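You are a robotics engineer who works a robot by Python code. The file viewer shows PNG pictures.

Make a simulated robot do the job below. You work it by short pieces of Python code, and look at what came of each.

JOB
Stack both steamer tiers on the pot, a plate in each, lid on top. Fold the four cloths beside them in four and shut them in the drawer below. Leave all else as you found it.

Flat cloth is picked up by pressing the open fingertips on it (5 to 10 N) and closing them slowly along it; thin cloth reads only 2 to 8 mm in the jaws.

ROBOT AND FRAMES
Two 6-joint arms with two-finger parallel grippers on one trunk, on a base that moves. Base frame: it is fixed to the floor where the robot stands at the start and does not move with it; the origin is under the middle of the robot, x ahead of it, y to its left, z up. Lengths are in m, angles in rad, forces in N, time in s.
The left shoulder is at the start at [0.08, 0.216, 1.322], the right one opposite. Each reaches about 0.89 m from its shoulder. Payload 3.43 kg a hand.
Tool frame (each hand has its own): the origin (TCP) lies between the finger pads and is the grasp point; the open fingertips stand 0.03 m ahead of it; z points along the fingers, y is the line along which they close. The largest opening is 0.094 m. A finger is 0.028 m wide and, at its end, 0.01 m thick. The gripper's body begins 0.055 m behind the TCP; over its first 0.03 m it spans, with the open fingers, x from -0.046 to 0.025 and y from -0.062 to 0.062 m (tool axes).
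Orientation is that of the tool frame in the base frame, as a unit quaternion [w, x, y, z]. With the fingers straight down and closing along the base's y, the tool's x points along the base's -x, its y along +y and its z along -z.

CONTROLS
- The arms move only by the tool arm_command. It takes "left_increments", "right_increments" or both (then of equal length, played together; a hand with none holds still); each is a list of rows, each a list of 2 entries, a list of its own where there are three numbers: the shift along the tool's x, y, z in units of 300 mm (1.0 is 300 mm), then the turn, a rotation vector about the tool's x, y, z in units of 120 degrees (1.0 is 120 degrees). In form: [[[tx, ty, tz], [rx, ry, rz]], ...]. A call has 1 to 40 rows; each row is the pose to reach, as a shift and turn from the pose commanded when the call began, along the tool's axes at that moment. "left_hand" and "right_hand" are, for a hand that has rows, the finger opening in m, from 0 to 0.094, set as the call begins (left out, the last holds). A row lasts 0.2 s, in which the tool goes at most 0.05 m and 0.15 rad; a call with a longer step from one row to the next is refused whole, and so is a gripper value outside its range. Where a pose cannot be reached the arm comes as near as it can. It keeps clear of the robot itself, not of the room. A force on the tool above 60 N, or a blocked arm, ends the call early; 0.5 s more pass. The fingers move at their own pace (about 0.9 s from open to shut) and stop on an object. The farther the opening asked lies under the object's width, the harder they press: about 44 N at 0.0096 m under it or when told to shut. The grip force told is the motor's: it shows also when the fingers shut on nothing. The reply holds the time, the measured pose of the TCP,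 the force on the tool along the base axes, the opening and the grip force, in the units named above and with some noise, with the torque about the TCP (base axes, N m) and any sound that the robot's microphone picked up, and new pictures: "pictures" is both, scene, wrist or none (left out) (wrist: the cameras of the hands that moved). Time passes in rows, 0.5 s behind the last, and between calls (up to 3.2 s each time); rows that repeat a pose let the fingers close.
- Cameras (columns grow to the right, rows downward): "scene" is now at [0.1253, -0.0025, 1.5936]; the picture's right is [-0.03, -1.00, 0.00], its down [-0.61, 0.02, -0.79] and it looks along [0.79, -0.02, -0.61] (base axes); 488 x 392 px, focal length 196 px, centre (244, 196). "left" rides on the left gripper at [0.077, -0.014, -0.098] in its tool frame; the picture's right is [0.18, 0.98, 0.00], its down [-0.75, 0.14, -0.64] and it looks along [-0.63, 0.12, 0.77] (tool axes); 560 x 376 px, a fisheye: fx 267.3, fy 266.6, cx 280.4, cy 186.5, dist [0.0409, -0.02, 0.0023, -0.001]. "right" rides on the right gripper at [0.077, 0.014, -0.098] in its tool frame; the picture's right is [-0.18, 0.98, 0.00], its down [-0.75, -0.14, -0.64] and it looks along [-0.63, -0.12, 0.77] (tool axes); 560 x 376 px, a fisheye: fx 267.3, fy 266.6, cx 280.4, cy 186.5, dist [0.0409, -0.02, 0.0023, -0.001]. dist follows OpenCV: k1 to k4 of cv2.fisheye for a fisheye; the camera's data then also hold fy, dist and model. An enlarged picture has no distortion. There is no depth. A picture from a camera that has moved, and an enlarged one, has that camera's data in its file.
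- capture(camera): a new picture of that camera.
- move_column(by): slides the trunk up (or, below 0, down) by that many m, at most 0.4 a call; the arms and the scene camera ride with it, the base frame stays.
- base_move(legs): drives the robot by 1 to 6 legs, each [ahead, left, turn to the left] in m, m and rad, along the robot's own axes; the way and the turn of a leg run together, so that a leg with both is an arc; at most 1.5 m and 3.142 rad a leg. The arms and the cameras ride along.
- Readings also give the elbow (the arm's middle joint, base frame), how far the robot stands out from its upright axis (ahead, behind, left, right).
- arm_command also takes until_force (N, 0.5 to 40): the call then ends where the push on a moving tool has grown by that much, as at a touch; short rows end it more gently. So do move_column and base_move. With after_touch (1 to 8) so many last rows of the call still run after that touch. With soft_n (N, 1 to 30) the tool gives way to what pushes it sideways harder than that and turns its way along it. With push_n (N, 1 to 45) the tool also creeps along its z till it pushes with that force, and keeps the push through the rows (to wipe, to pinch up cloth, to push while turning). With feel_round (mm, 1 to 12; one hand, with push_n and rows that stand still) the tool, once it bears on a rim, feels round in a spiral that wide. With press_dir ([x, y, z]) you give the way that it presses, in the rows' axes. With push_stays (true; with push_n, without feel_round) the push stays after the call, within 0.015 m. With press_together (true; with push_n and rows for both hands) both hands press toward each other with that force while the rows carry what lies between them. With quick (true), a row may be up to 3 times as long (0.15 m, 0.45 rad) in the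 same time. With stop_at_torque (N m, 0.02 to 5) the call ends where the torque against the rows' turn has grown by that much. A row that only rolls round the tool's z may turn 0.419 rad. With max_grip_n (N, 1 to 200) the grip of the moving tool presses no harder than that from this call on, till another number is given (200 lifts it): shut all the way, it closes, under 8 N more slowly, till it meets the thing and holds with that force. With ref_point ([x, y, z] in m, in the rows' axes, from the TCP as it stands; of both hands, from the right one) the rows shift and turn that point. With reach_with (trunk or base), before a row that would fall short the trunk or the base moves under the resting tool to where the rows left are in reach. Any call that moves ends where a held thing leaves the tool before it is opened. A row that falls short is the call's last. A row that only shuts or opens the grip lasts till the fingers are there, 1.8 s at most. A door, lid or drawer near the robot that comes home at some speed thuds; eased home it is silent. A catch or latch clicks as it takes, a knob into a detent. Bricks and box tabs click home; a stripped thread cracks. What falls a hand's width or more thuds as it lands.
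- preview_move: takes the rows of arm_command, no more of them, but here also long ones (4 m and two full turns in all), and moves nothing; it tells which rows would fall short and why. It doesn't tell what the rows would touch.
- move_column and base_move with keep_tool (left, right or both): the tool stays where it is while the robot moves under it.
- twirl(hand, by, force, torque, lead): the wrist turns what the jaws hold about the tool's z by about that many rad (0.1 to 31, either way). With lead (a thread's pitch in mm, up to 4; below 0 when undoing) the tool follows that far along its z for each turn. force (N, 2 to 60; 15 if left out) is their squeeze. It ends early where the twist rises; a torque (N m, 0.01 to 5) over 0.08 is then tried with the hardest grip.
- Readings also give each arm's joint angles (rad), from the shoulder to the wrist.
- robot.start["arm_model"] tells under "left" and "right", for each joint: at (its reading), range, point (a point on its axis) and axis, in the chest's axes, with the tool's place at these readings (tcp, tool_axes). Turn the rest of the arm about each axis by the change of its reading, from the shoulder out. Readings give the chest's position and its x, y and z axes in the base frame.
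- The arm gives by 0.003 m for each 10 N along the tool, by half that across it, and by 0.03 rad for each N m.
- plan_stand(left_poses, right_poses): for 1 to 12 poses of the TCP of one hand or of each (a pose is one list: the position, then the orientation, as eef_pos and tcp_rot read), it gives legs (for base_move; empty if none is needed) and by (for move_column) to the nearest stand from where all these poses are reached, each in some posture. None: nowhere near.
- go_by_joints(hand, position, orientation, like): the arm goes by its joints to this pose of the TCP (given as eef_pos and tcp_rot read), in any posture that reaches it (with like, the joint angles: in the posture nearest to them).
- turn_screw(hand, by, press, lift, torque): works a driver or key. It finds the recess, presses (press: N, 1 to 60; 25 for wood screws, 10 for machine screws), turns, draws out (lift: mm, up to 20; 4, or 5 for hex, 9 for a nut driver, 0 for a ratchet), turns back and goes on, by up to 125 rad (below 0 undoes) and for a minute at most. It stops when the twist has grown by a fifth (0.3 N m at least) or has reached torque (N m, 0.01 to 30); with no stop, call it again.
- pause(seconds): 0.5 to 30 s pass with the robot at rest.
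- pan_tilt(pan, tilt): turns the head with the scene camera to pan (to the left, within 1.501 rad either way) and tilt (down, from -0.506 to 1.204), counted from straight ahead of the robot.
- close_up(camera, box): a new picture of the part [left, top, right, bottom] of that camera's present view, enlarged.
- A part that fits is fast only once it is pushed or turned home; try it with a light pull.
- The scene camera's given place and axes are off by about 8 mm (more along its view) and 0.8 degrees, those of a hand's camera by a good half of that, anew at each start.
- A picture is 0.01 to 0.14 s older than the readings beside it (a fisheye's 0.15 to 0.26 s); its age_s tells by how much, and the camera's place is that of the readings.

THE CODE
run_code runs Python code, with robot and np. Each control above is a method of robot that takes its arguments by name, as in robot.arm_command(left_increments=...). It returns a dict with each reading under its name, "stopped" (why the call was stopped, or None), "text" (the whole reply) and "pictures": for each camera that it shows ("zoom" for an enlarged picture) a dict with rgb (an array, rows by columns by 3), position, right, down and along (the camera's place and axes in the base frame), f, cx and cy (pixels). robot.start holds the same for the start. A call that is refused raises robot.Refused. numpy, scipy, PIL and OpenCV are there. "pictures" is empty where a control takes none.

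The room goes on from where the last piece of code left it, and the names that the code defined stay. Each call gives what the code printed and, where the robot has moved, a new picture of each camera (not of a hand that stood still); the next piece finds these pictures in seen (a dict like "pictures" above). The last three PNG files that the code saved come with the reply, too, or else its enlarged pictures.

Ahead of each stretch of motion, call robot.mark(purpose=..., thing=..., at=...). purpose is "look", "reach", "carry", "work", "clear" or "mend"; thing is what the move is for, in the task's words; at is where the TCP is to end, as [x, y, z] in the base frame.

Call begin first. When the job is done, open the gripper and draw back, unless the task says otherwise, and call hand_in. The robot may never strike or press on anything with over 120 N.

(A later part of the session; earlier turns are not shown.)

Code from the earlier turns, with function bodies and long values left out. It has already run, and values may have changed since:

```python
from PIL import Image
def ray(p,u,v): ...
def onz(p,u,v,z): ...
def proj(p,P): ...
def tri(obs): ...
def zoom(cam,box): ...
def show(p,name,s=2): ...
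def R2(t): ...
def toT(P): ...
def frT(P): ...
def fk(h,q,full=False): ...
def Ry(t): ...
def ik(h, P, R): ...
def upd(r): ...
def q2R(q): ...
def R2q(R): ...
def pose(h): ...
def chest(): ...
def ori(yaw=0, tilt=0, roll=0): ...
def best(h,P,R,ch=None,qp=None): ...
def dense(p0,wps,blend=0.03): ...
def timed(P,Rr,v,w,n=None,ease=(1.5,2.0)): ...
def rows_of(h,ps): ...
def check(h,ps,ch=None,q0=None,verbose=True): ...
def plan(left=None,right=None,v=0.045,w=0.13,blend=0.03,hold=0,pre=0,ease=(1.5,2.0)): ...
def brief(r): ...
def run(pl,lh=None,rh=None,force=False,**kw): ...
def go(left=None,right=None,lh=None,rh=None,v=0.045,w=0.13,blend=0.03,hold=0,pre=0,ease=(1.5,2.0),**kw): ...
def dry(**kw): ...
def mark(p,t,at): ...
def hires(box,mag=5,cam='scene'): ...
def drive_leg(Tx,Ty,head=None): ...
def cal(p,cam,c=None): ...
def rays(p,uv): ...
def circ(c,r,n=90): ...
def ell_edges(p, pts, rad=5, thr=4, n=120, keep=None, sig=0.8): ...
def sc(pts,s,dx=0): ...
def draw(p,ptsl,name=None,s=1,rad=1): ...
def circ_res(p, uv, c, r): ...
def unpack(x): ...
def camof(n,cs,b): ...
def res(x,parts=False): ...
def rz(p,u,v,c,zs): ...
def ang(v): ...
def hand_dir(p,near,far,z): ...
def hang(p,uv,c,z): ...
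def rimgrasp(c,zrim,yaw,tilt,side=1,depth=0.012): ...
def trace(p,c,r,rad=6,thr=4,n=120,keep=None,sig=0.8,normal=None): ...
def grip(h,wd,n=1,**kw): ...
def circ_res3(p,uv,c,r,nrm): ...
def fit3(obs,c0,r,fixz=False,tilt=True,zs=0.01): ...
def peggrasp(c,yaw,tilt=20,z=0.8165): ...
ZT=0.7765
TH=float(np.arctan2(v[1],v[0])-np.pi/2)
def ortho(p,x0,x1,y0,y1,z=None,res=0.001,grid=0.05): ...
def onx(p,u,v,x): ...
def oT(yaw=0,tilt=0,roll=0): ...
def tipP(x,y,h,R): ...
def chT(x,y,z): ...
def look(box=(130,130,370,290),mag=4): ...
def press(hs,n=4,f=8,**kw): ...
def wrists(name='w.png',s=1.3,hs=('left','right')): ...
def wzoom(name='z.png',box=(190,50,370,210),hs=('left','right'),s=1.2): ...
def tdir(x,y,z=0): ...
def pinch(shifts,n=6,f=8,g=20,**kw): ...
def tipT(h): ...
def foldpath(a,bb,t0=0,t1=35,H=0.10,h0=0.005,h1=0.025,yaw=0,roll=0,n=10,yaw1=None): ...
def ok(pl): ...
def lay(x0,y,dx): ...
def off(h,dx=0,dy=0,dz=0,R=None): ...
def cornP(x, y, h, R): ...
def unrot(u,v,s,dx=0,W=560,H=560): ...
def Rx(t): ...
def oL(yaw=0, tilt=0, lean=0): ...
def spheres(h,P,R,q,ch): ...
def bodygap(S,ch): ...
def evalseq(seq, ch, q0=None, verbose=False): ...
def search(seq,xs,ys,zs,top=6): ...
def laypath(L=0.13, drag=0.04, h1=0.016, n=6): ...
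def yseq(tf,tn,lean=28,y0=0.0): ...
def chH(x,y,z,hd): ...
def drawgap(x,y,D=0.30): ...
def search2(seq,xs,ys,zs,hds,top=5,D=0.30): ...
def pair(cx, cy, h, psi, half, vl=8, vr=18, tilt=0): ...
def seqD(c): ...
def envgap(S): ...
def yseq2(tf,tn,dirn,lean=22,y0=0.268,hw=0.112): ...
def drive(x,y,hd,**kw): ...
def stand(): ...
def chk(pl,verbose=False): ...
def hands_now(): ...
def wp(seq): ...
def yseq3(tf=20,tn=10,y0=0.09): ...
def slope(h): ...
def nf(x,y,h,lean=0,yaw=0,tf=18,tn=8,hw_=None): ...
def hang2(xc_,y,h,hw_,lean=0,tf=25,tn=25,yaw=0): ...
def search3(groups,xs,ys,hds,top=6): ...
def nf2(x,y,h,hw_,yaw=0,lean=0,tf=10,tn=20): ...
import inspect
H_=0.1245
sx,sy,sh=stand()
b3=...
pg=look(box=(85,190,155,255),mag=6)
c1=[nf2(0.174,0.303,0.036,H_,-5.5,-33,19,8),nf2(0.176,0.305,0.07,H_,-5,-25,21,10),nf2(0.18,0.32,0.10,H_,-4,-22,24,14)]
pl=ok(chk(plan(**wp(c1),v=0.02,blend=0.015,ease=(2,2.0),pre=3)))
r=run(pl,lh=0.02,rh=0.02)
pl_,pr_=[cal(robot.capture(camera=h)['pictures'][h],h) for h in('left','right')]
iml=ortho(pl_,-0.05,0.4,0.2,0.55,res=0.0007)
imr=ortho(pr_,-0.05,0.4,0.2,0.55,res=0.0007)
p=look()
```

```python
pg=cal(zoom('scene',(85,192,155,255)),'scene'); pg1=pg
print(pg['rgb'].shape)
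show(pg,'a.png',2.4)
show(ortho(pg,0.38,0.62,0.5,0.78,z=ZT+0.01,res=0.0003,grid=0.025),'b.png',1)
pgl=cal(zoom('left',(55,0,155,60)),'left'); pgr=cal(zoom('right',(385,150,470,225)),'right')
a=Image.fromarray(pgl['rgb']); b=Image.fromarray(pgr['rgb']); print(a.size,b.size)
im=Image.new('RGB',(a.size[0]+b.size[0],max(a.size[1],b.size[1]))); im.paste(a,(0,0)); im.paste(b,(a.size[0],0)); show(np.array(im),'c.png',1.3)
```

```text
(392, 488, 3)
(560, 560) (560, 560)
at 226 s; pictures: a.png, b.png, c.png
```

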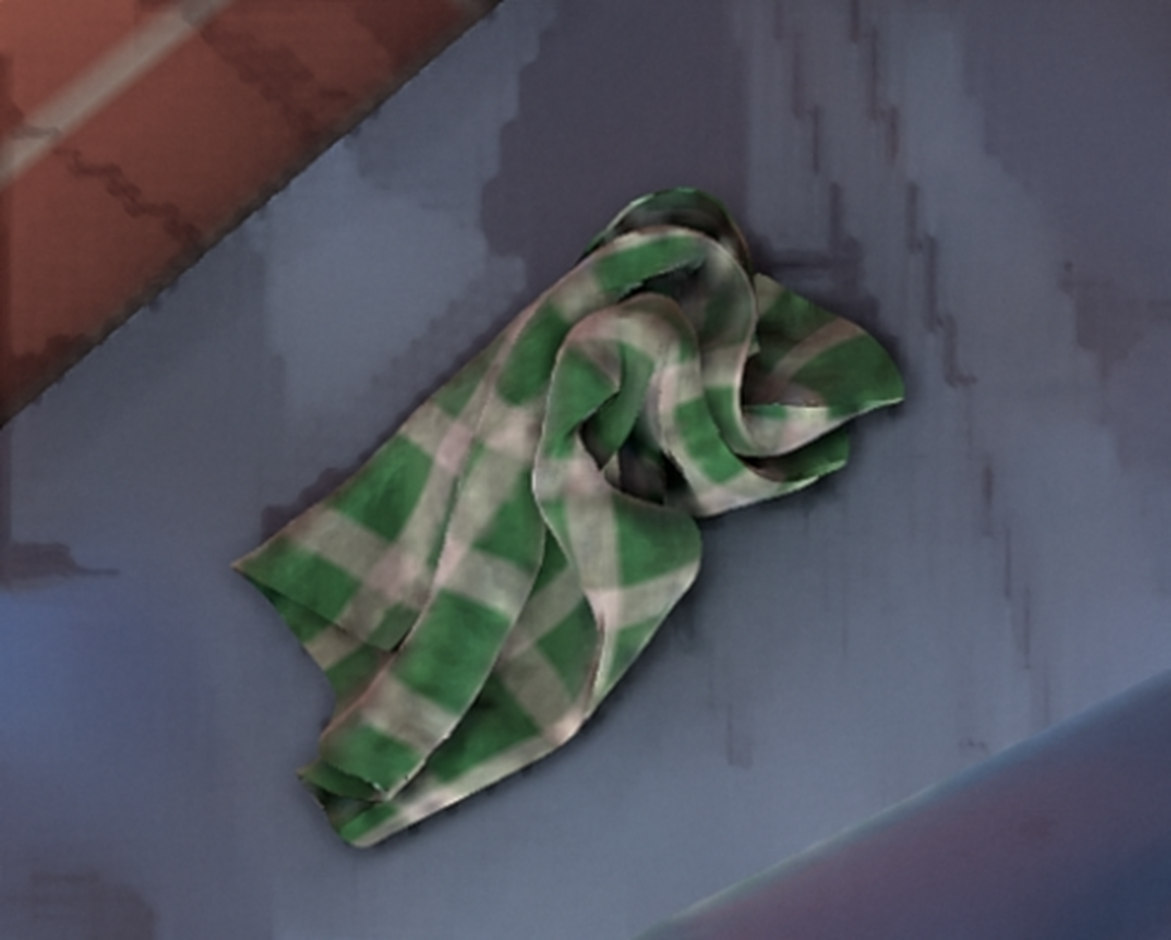

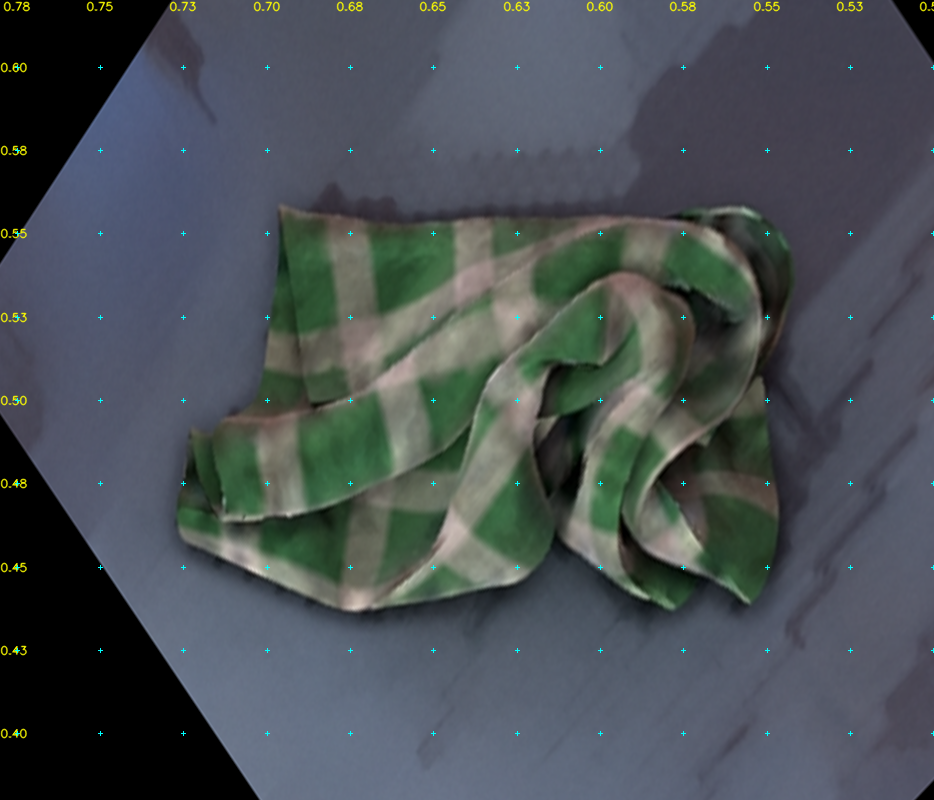

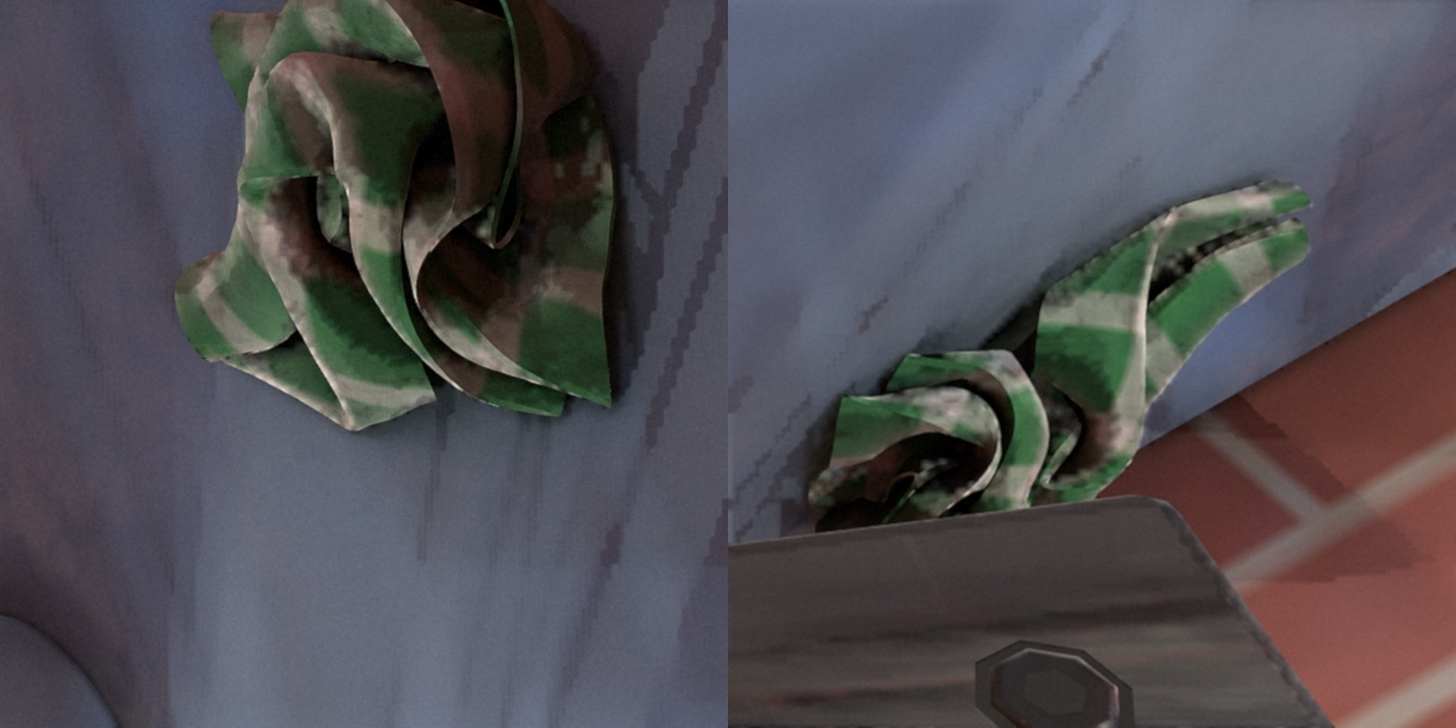

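```python
def gp(tl,yl,tr,yr,h=0.012): return {'left':tipP(0.465,0.715,h,oT(yl,tl)),'right':tipP(0.445,0.58,h,oT(yr,tr))}
for t in (10,20):
    print('tilt',t)
    o=search2([gp(t,0,t,0),gp(t,0,t,0,0.10)],[-0.175],[0.6,0.66,0.72,0.78],[1.34,1.38,1.42,1.46,1.5],[-30,-20,-10,0],top=5,D=0)
```

```text
tilt 10
(-0.175, 0.6, 1.34, -10, array([0.223, 0.008, 0.043, 0.045]))
(-0.175, 0.6, 1.34, 0, array([0.292, 0.008, 0.04 , 0.053]))
(-0.175, 0.6, 1.38, -10, array([0.253, 0.008, 0.044, 0.045]))
(-0.175, 0.6, 1.38, 0, array([0.407, 0.008, 0.043, 0.053]))
(-0.175, 0.6, 1.42, 0, array([0.433, 0.008, 0.056, 0.053]))
tilt 20
(-0.175, 0.6, 1.34, -20, array([0.33 , 0.008, 0.054, 0.025]))
(-0.175, 0.6, 1.34, -10, array([0.368, 0.008, 0.048, 0.034]))
(-0.175, 0.6, 1.34, 0, array([0.419, 0.008, 0.045, 0.044]))
(-0.175, 0.6, 1.38, -10, array([0.485, 0.008, 0.048, 0.034]))
(-0.175, 0.6, 1.38, 0, array([0.534, 0.008, 0.045, 0.044]))
at 226 s; pictures: none, as the robot has not moved
```

```python
for z in (1.42,1.46,1.5):
  for hd in (-20,-10,0):
    print(z,hd,np.round(evalseq([gp(20,0,20,0)],chH(-0.175,0.64,z,hd)),3),np.round(evalseq([gp(20,0,20,0,0.1)],chH(-0.175,0.64,z,hd)),3))
# where the hands end if they just ride along
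c0=chest()
for z,hd in [(1.46,-10)]:
    c1_=chH(-0.175,0.64,z,hd)
    for h in('left','right'):
        P,R=pose(h); P2=c1_[0]+c1_[1]@c0[1].T@(P-c0[0]); R2_=c1_[1]@c0[1].T@R
        print(h,toT(P2+0.03*R2_[:,2]),np.round(R2(-TH)@R2_,2).T.tolist())
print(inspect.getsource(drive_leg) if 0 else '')
```

```text
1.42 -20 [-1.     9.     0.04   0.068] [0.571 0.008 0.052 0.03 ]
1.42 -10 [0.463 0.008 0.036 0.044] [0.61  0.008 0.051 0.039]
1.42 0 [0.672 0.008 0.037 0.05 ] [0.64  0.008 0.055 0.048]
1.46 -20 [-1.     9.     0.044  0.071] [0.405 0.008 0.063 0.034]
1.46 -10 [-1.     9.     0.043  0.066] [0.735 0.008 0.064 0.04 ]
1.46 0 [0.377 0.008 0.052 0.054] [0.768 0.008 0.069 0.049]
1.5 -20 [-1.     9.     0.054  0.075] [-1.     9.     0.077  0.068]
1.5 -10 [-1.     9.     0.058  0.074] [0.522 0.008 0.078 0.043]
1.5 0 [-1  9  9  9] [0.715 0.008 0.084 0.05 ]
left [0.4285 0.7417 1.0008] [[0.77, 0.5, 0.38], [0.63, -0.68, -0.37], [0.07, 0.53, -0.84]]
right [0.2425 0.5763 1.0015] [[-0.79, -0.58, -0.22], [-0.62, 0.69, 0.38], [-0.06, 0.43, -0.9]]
at 226 s; pictures: none, as the robot has not moved
```

```python
def ride(x,y,z,hd):
    c0=chest(); c=chH(x,y,z,hd); d={}
    for h in('left','right'):
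        P,R=pose(h); d[h]=(c[0]+c[1]@c0[1].T@(P-c0[0]),c[1]@c0[1].T@R)
    return d,c
for a in np.linspace(0,1,5):
    d,c=ride(sx+a*(-0.18-sx),sy+a*(0.64-sy),1.43,sh+a*(-8-sh)); print(np.round(evalseq([d],c),3))
mark('reach','green cloth',frT([0.46,0.71,ZT+0.04]))
r=upd(robot.move_column(by=1.43-1.3351)); 
r=drive(-0.18,0.64,-8)
wl,wr=wrists()
```

```text
[0.035 0.068 0.224 0.045]
[0.035 0.068 0.233 0.045]
[0.035 0.068 0.178 0.045]
[0.035 0.068 0.131 0.045]
[0.035 0.068 0.1   0.045]
t=230.2 stopped=None
 left P=[1.3459 0.0713 0.996 ] T=[0.4163 0.7528 0.996 ] z=[ 0.125  0.522 -0.844] F=[-0.9, -0.9, -0.9] M=[0.16, -0.15, -0.02] w=0.0199 g=0.0
 right P=[ 1.1484 -0.0721  0.9981] T=[0.2409 0.583  0.9981] z=[-0.02   0.437 -0.899] F=[2.4, 1.8, -0.4] M=[-0.3, 0.17, 0.36] w=0.0203 g=0.1 
 chest z 1.4295 
stand [-0.1856  0.6389 -7.6139]
at 230 s; pictures: scene, right, left, w.png
```

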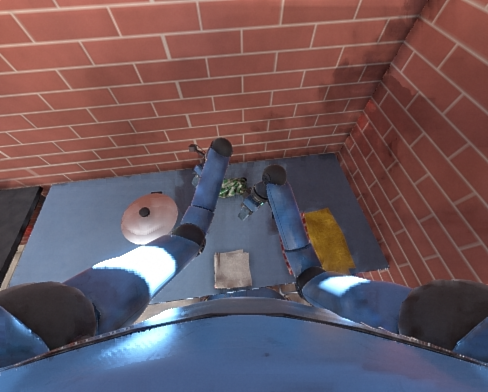

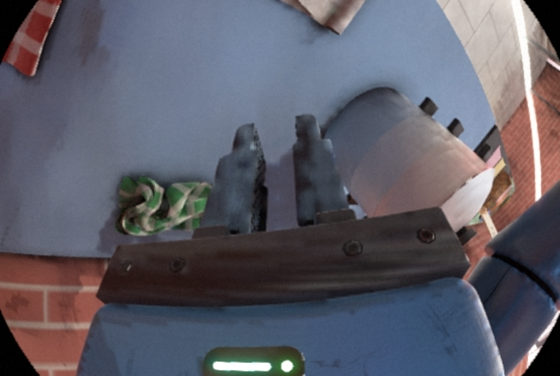

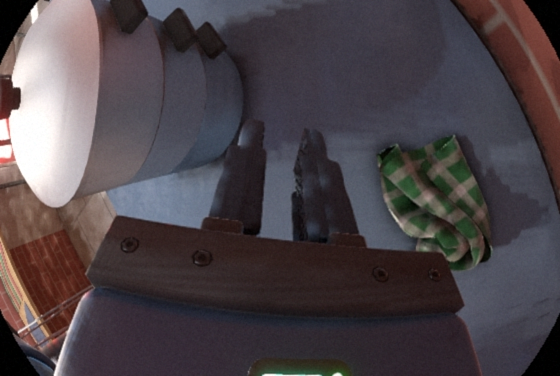

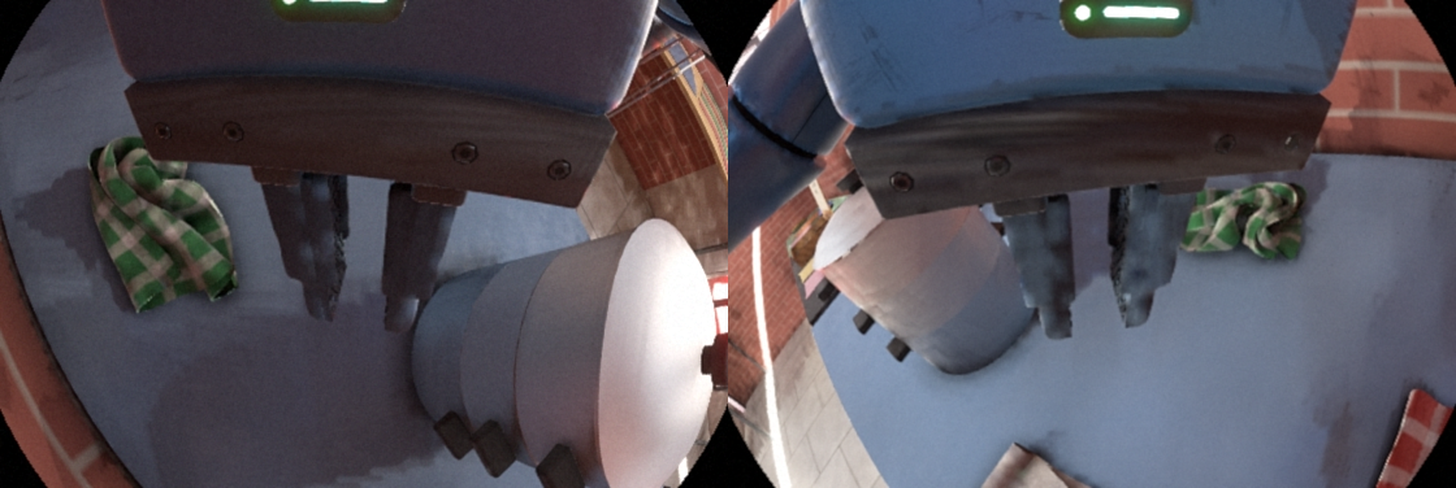

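```python
gl=cal(zoom('left',(365,125,505,275)),'left'); gl2=cal(zoom('left',(368,122,468,200)),'left'); gr=cal(zoom('right',(112,160,215,245)),'right')
show(gl,'a.png',1.9); show(gl2,'b.png',1.8); show(np.rot90(gr['rgb'],2),'c.png',1.8); print(toT(gl['position']),toT(gr['position']))
```

```text
[0.4638 0.7496 1.1147] [0.1805 0.5013 1.075 ]
at 230 s; pictures: a.png, b.png, c.png
```

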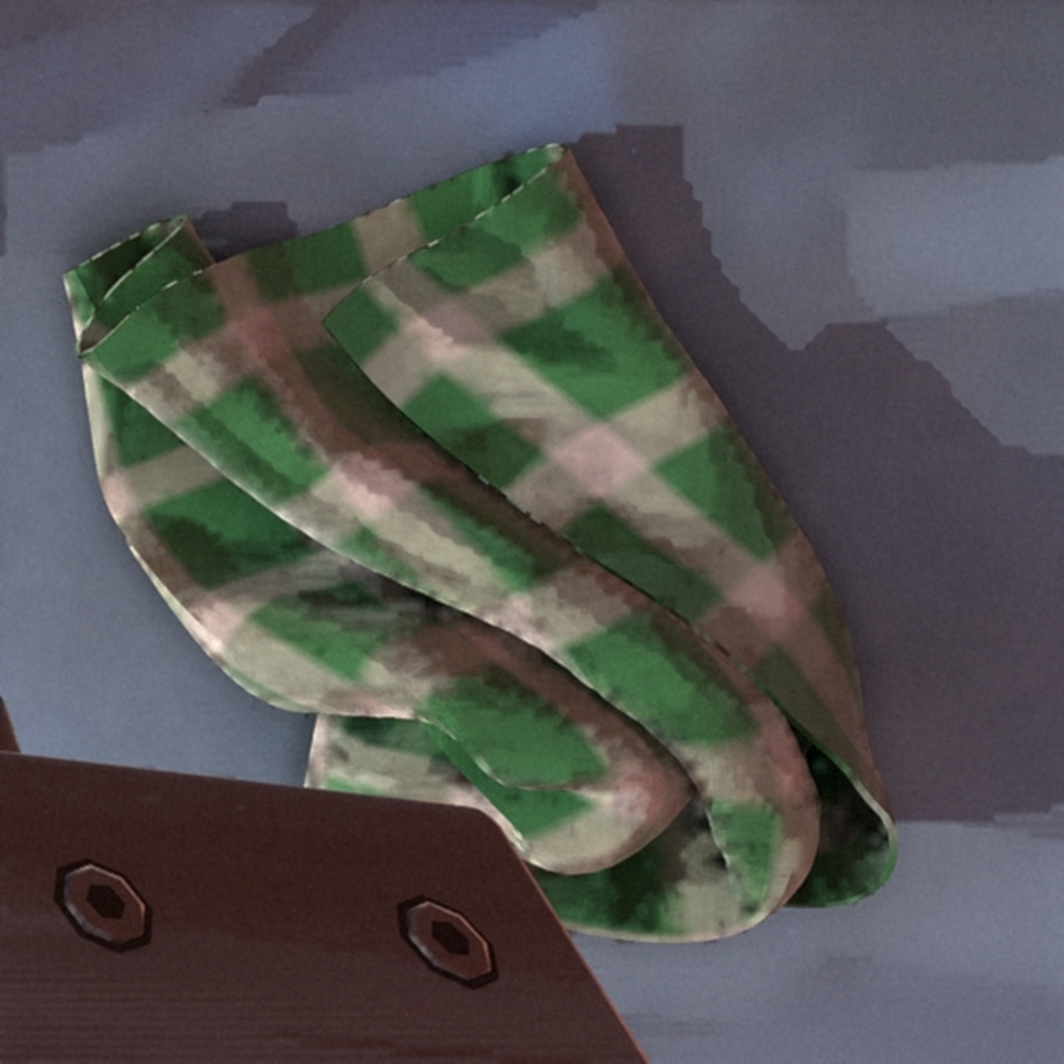

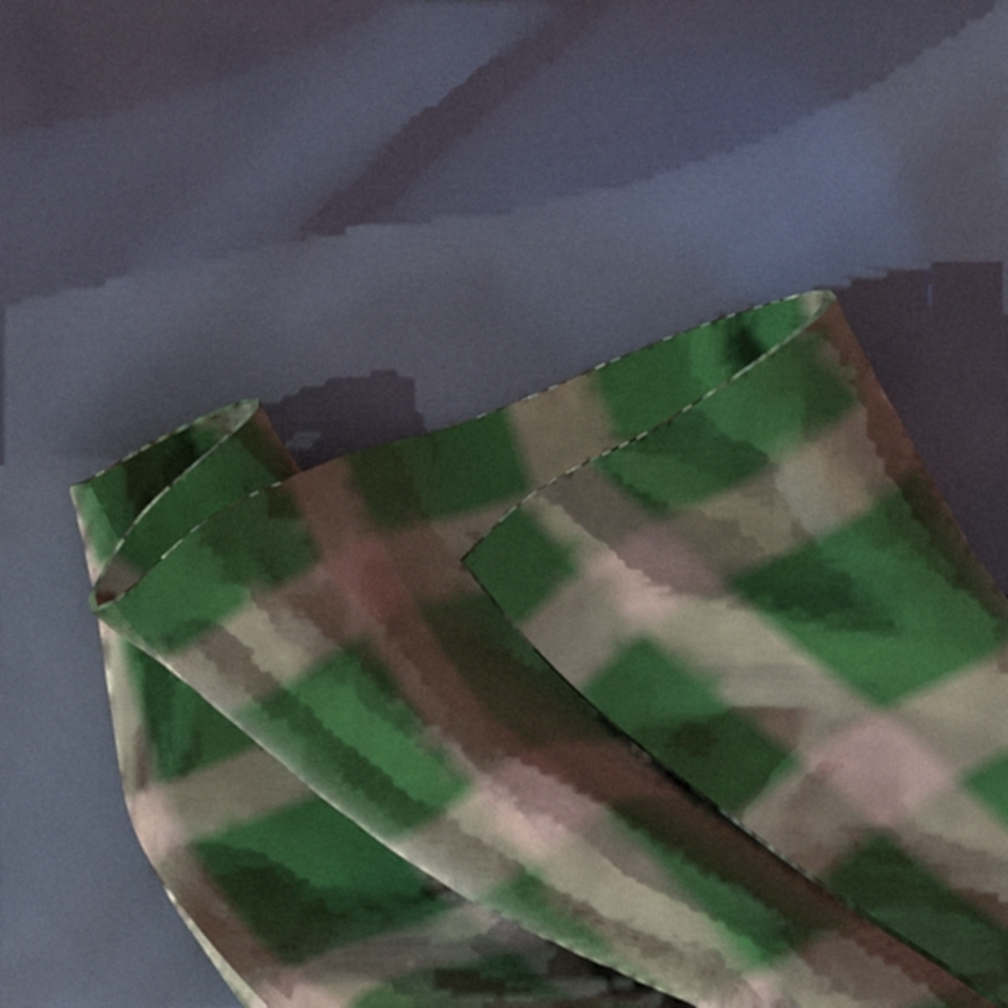

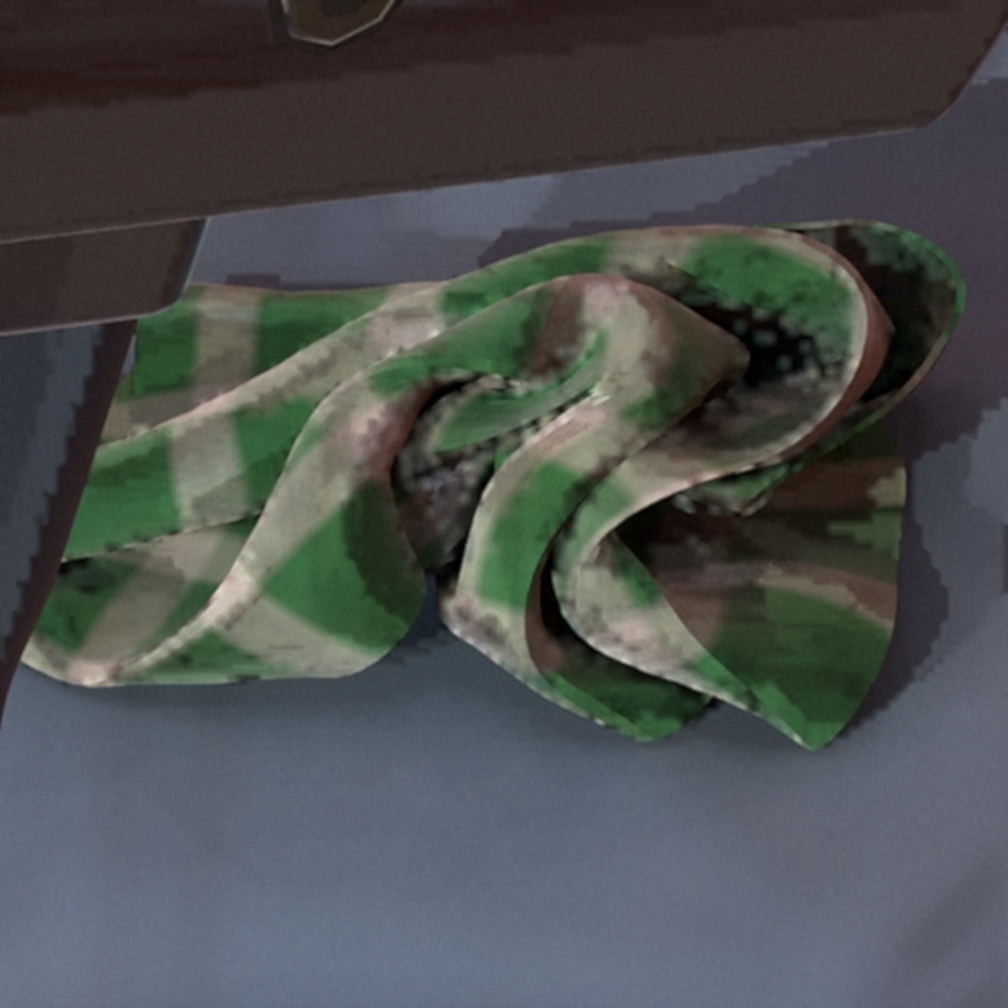

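```python
def t2(*obs):
    X,e=tri([(p,u/s,v/s) for p,u,v,s in obs]); T=toT(X); T[2]-=ZT; print(np.round(T,4),np.round(e,4)); return T
C1=t2((gl,325,322,1.9),(pg1,393,650,2.4))
A_=t2((gl,568,146,1.9),(pg1,234,566,2.4))
Pt=t2((gl,80,353,1.9),(pg1,385,798,2.4))
P2=t2((gl,185,217,1.9),(pg1,299,772,2.4))
B_=t2((gl,64,275,1.9),(pg1,350,845,2.4))
def ur(u,v,s,n=560): return ((n-1-u/s),(n-1-v/s))
print('right end')
t2((gr,*ur(815,748,1.8),1),(pg1,904,402,2.4),(pgl,611,406,1.3))
t2((gr,*ur(745,515,1.8),1),(pgl,497,246,1.3))
t2((gr,*ur(745,515,1.8),1),(pg1,757,352,2.4))
t2((gr,*ur(650,742,1.8),1),(pg1,846,465,2.4),(pgl,560,414,1.3))
ph=cal(zoom('scene',(213,168,255,204)),'scene'); show(ph,'a.png',2)
```

```text
[0.5022 0.6849 0.0068] [0.0021 0.0021]
[0.556  0.6937 0.013 ] [0.0023 0.0023]
[0.4559 0.7092 0.0232] [0.0025 0.0025]
[0.4904 0.721  0.0109] [0.0013 0.0013]
[0.4622 0.7248 0.0106] [0.0022 0.0022]
right end
[0.4461 0.5529 0.0014] [0.0054 0.003  0.0057]
[0.4743 0.563  0.0276] [0.0053 0.0053]
[ 0.4955  0.5681 -0.0007] [0.001 0.001]
[0.445  0.5761 0.0007] [0.0055 0.0026 0.0058]
at 230 s; pictures: a.png
```

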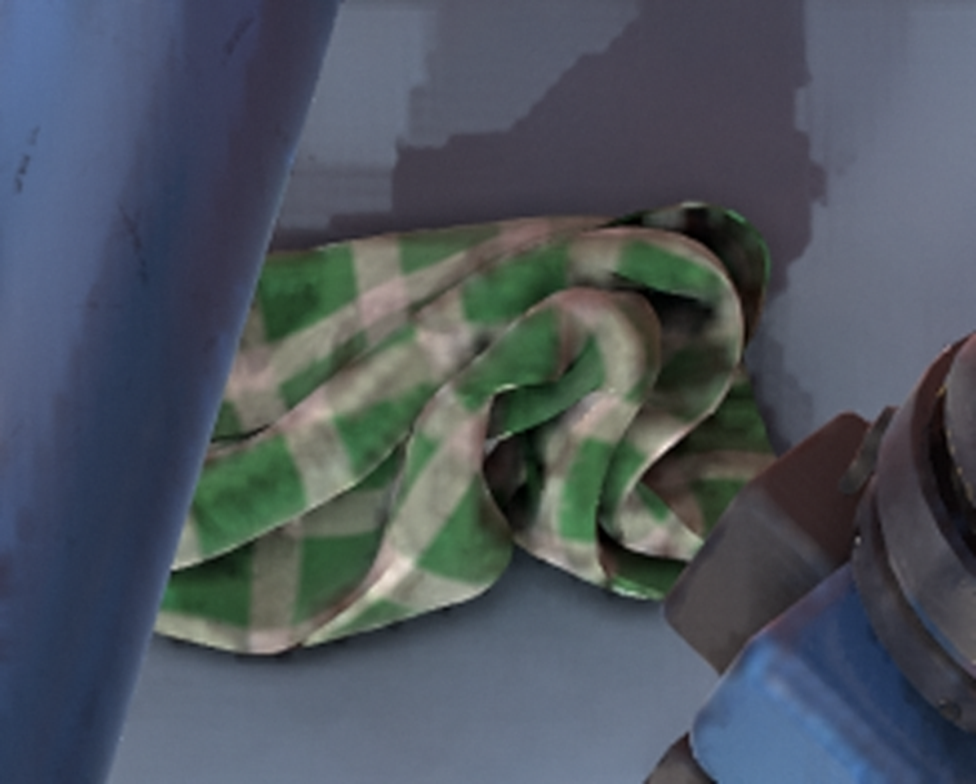

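```python
Rg=oL(-72,18,0)
hl=tipP(0.458,0.705,0.062,Rg)
hr=tipP(0.25,0.40,0.15,oL(80,12,-20))
print(np.round(evalseq([{'left':tipP(0.47,0.695,0.015,Rg)}],chest(),verbose=True),3))
for x,h,t in [(0.45,0.2,30),(0.35,0.33,45),(0.25,0.34,50),(0.25,0.34,60),(0.3,0.3,45),(0.42,0.17,30),(0.55,0.03,30)]:
    print(x,h,t,np.round(evalseq([{'left':tipP(x,0.63,h,oL(-72,t,0))}],chest()),3))
pl=ok(chk(plan(left=[tipP(0.44,0.73,0.13,oL(-100,16,-8)),hl],right=[hr],v=0.04)))
mark('reach','green cloth',hl[0])
r=run(pl,lh=0.036,rh=0.03)
gz=cal(zoom('left',(170,10,400,230)),'left'); show(np.rot90(gz['rgb'],2),'z.png',1.9)
```

```text
[0.692 9.    0.053 0.065] {'left': [-0.18, 0.45, 0.0, 0.91, -0.11, -1.06, -0.91]}
[0.692 9.    0.053 0.065]
0.45 0.2 30 [0.524 9.    0.115 0.045]
0.35 0.33 45 [0.317 9.    0.155 0.029]
0.25 0.34 50 [0.117 9.    0.19  0.015]
0.25 0.34 60 [0.148 9.    0.185 0.007]
0.3 0.3 45 [0.276 9.    0.158 0.032]
0.42 0.17 30 [0.572 9.    0.117 0.041]
0.55 0.03 30 [-1  9  9  9]
joint margin, arm gap, room gap, body gap [0.033 0.073 0.052 0.045]
left rows 13 min margin 0.072 at 0, max joint step 0.12 end q [-0.16  0.36  0.    1.2  -0.09 -1.26 -0.95]
right rows 13 min margin 0.033 at 0, max joint step 0.12 end q [ 0.15 -0.01  0.    1.94  0.4  -1.8  -1.52]
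t=233.3 stopped=None
 left P=[1.3711 0.0202 0.8675] T=[0.4484 0.7057 0.8675] z=[ 0.303 -0.045 -0.952] F=[-0.9, 0.4, 0.9] M=[-0.15, -0.13, 0.05] w=0.0359 g=0.1
 right P=[ 1.1236 -0.2628  0.954 ] T=[0.2432 0.3907 0.954 ] z=[ 0.255  0.302 -0.918] F=[2.7, 0.4, 0.2] M=[0.01, 0.49, 0.19] w=0.0303 g=0.1 
 chest z 1.4295 ["left joints allow a turn about the tool's z of: [1.92, -3.84]", "right joints allow a turn about the tool's z of: [4.538, -1.396]"]
at 233 s; pictures: scene, right, left, z.png
```

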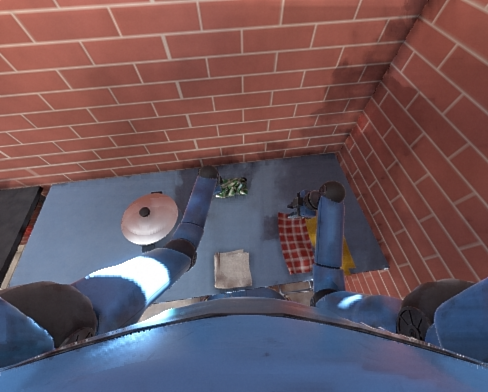

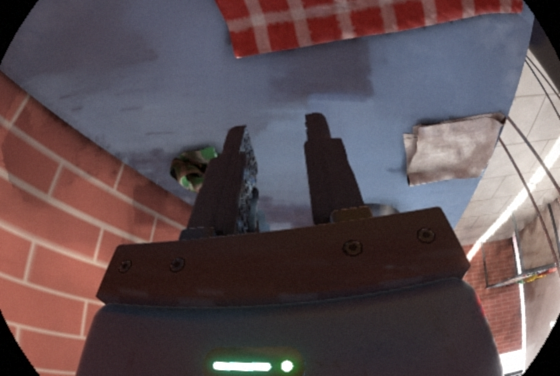

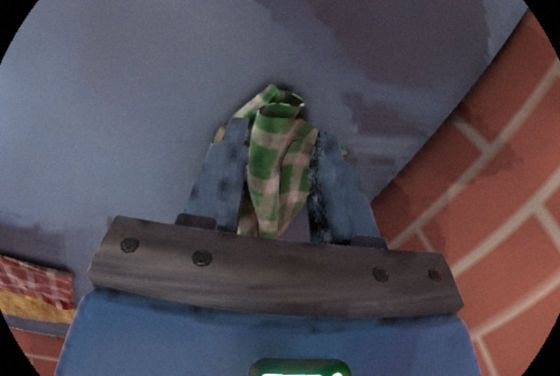

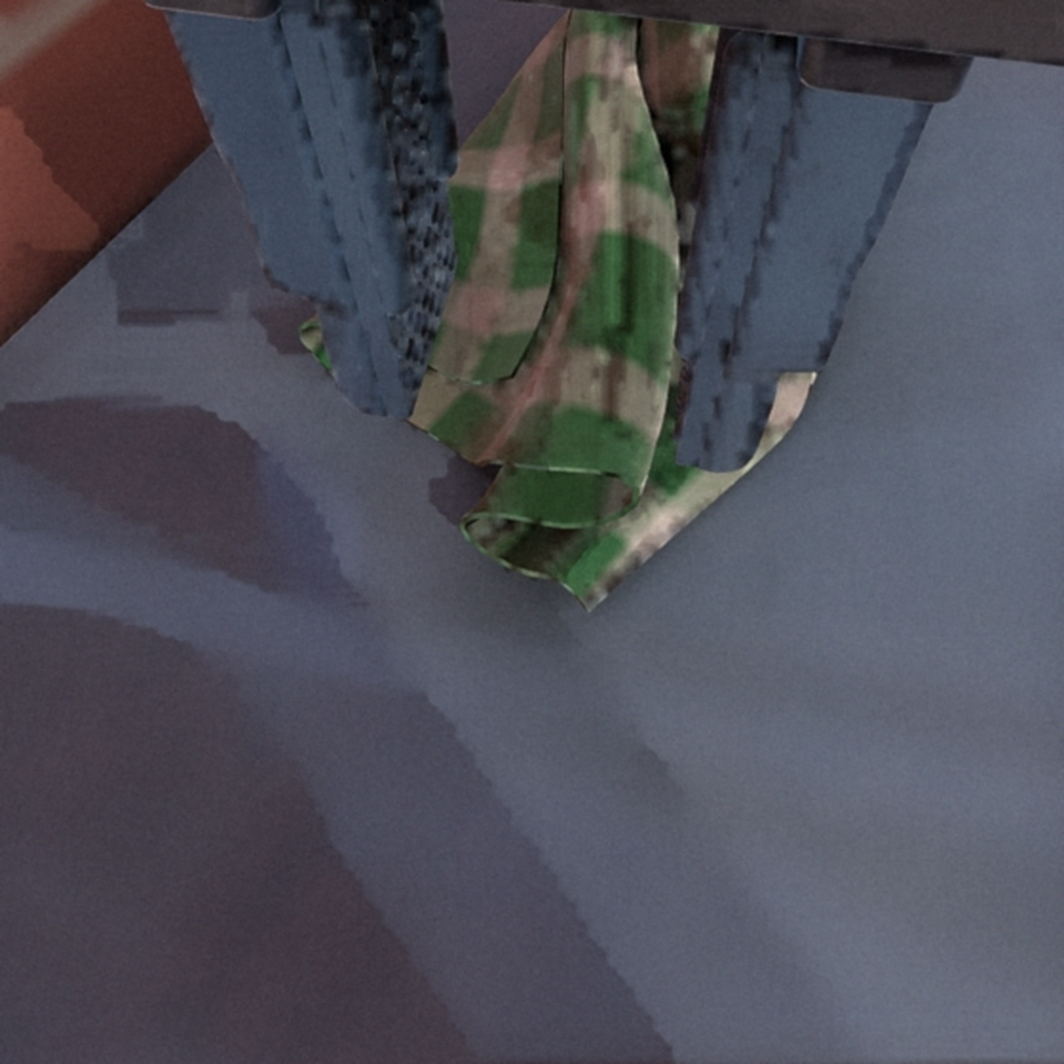

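```python
Pt=t2((gl,80,353,1.9),(gz,*ur(643,492,1.9),1))
B_=t2((gl,64,275,1.9),(gz,*ur(590,608,1.9),1))
P2=t2((gl,185,217,1.9),(gz,*ur(463,526,1.9),1))
C1=t2((gl,325,322,1.9),(gz,*ur(515,377,1.9),1))
g2=cal(zoom('left',(240,70,320,140)),'left'); show(np.rot90(g2['rgb'],2),'z.png',1.7)
show(np.hstack([ortho(gl,0.41,0.53,0.65,0.75,z=ZT+0.012,res=0.00016,grid=0.01),ortho(gz,0.41,0.53,0.65,0.75,z=ZT+0.012,res=0.00016,grid=0.01)]),'b.png',1)
ph=cal(zoom('scene',(213,168,255,204)),'scene'); show(ph,'a.png',2)
```

```text
[0.4563 0.7056 0.0164] [0.0005 0.0005]
[ 0.4631  0.7221 -0.0013] [0.0003 0.0003]
[0.4914 0.7196 0.0067] [0.0003 0.0003]
[0.5038 0.6818 0.0013] [0.0001 0.0001]
at 233 s; pictures: z.png, b.png, a.png
```

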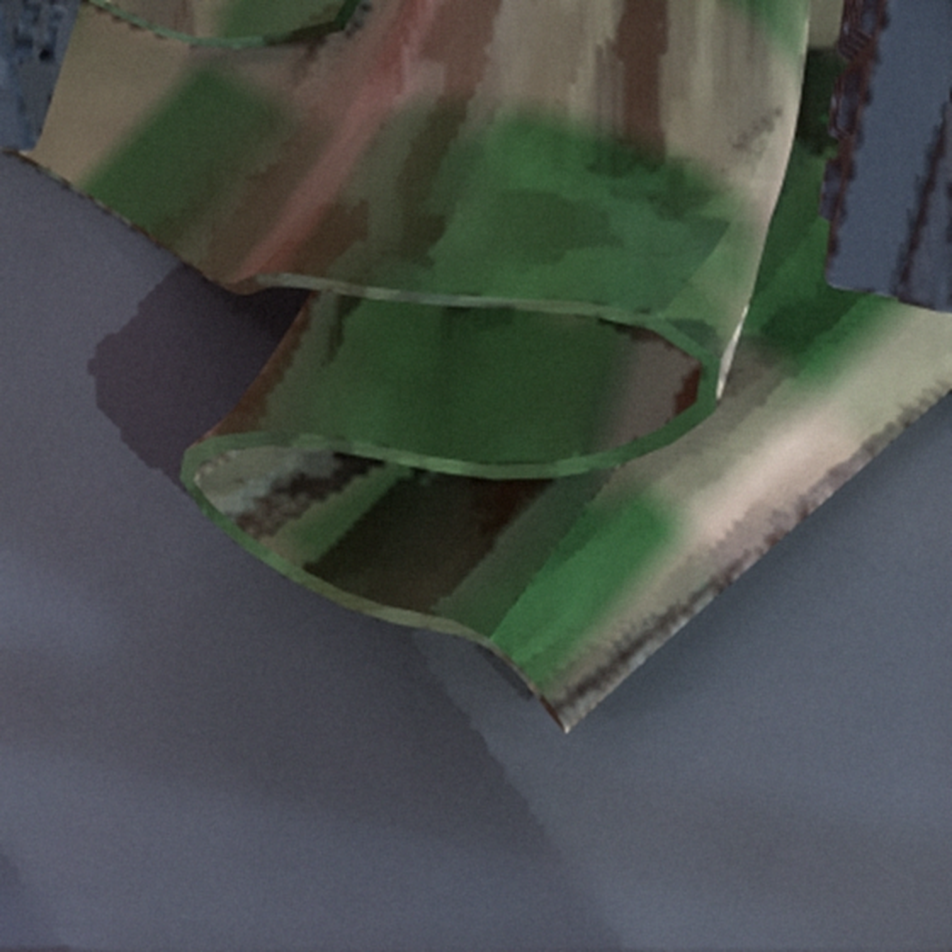

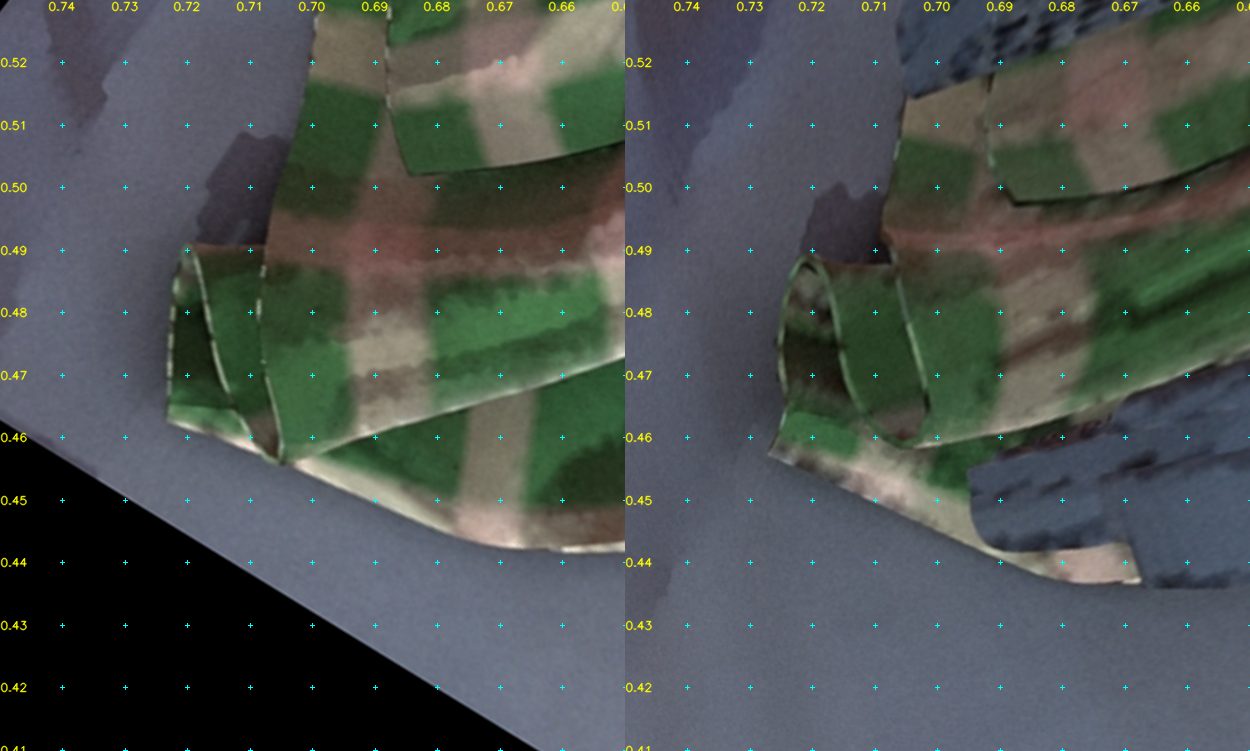

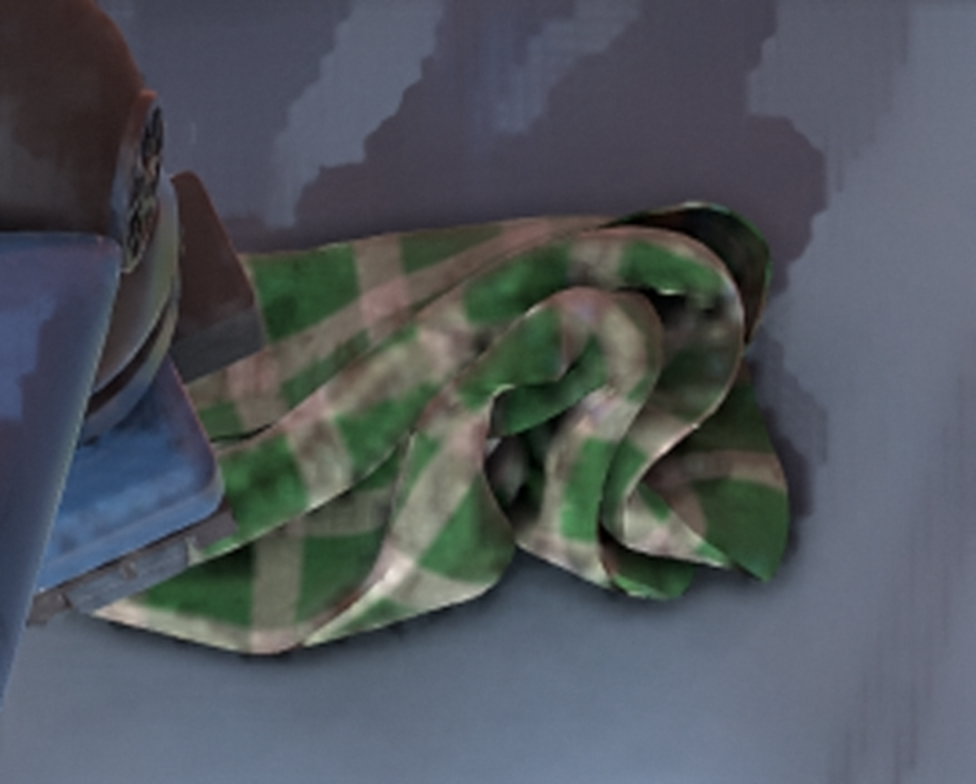

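```python
def two(x,y,h,hw_,t,yaw=0,dx=0): return {'left':tipP(x+dx,y+hw_,h,oT(yaw,t)),'right':tipP(x-dx,y-hw_,h,oT(yaw,t))}
pin1={'left':cornP(0.54,0.690,0.008,oT(0,26)),'right':cornP(0.458,0.552,0.008,oT(0,16))}
seq=[pin1,two(0.47,0.60,0.15,0.10,30),two(0.38,0.56,0.28,0.122,42),two(0.41,0.56,0.20,0.122,38),two(0.53,0.56,0.08,0.122,30)]
sx,sy,sh=stand()
for z in (1.43,1.41,1.39,1.37,1.35):
    print(z,[np.round(evalseq([d],chH(sx,sy,z,sh)),2).tolist() for d in seq])
```

```text
1.43 [[-1, 9, 9, 9], [0.69, 0.07, 0.08, 0.05], [0.43, 0.11, 0.13, 0.04], [0.64, 0.11, 0.11, 0.05], [0.53, 0.11, 0.07, 0.07]]
1.41 [[0.03, 0.03, 0.07, 0.07], [0.64, 0.07, 0.07, 0.05], [0.39, 0.11, 0.13, 0.04], [0.58, 0.11, 0.11, 0.05], [0.64, 0.11, 0.06, 0.07]]
1.39 [[0.37, 0.03, 0.06, 0.06], [0.58, 0.07, 0.06, 0.05], [0.34, 0.11, 0.13, 0.04], [0.52, 0.11, 0.1, 0.05], [0.73, 0.11, 0.06, 0.07]]
1.37 [[0.51, 0.03, 0.05, 0.06], [0.52, 0.07, 0.06, 0.05], [0.27, 0.11, 0.12, 0.04], [0.46, 0.11, 0.1, 0.05], [0.81, 0.11, 0.05, 0.07]]
1.35 [[0.62, 0.03, 0.04, 0.06], [0.46, 0.07, 0.05, 0.05], [0.21, 0.11, 0.11, 0.04], [0.4, 0.11, 0.09, 0.05], [0.76, 0.11, 0.05, 0.07]]
at 233 s; pictures: none, as the robot has not moved
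```

```python
hv={'left':cornP(0.538,0.690,0.092,oT(0,26)),'right':cornP(0.456,0.548,0.092,oT(0,16))}
pl=ok(chk(plan(left=[hv['left']],right=[tipP(0.40,0.48,0.12,oT(15,15)),hv['right']],v=0.04)))
mark('reach','green cloth',pin1['left'][0])
r=run(pl,lh=0.034,rh=0.026)
r=upd(robot.move_column(by=-0.05)); brief(r)
zl,zr=wzoom('z.png',box=(190,30,380,220),s=1.3)
show(np.hstack([ortho(zl,0.49,0.59,0.64,0.74,z=ZT+0.008,res=0.00016,grid=0.01),ortho(zr,0.42,0.52,0.51,0.61,z=ZT+0.004,res=0.00016,grid=0.01)]),'b.png',1)
```

```text
joint margin, arm gap, room gap, body gap [0.23  0.031 0.052 0.054]
left rows 13 min margin 0.702 at 12, max joint step 0.12 end q [-0.16  0.58  0.    0.92 -0.14 -1.07  0.33]
right rows 13 min margin 0.230 at 0, max joint step 0.18 end q [-0.37  0.6   0.    0.93 -0.07 -1.26  0.25]
t=236.4 stopped=None
 left P=[ 1.457  -0.0081  0.9015] T=[0.5374 0.6898 0.9015] z=[ 0.436 -0.056 -0.898] F=[-0.7, 0.6, 1.4] M=[-0.27, -0.04, -0.13] w=0.0329 g=0.1
 right P=[ 1.3618 -0.1379  0.9016] T=[0.4614 0.5479 0.9016] z=[ 0.275 -0.039 -0.961] F=[1.8, -0.4, -1.8] M=[0.04, 0.13, -0.06] w=0.0263 g=0.1 
 chest z 1.4295 ["left joints allow a turn about the tool's z of: [3.316, -2.618]", "right joints allow a turn about the tool's z of: [2.618, -3.142]"]
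t=237.6 stopped=None
 left P=[ 1.4571 -0.008   0.8517] T=[0.5375 0.6899 0.8517] z=[ 0.435 -0.056 -0.898] F=[-0.9, 1.0, 2.9] M=[-0.13, -0.03, -0.04] w=0.0329 g=0.1
 right P=[ 1.3614 -0.1377  0.8519] T=[0.461  0.548  0.8519] z=[ 0.275 -0.039 -0.961] F=[3.2, 1.6, -0.8] M=[-0.14, 0.49, -0.13] w=0.0263 g=0.0 
 chest z 1.3793 
Traceback (most recent call last):
  File "code116", line 7, in <module>
    show(np.hstack([ortho(zl,0.49,0.59,0.64,0.74,z=ZT+0.008,res=0.00016,grid=0.01),ortho(zr,0.42,0.52,0.51,0.61,z=ZT+0.004,res=0.00016,grid=0.01)]),'b.png',1)
         ~~~~~~~~~^^^^^^^^^^^^^^^^^^^^^^^^^^^^^^^^^^^^^^^^^^^^^^^^^^^^^^^^^^^^^^^^^^^^^^^^^^^^^^^^^^^^^^^^^^^^^^^^^^^^^^^^^^^^^^^^^^^^^^^^^^^^^^^^^
ValueError: all the input array dimensions except for the concatenation axis must match exactly, but along dimension 0, the array at index 0 has size 625 and the array at index 1 has size 626
at 238 s; pictures: scene, right, left, z.png
```

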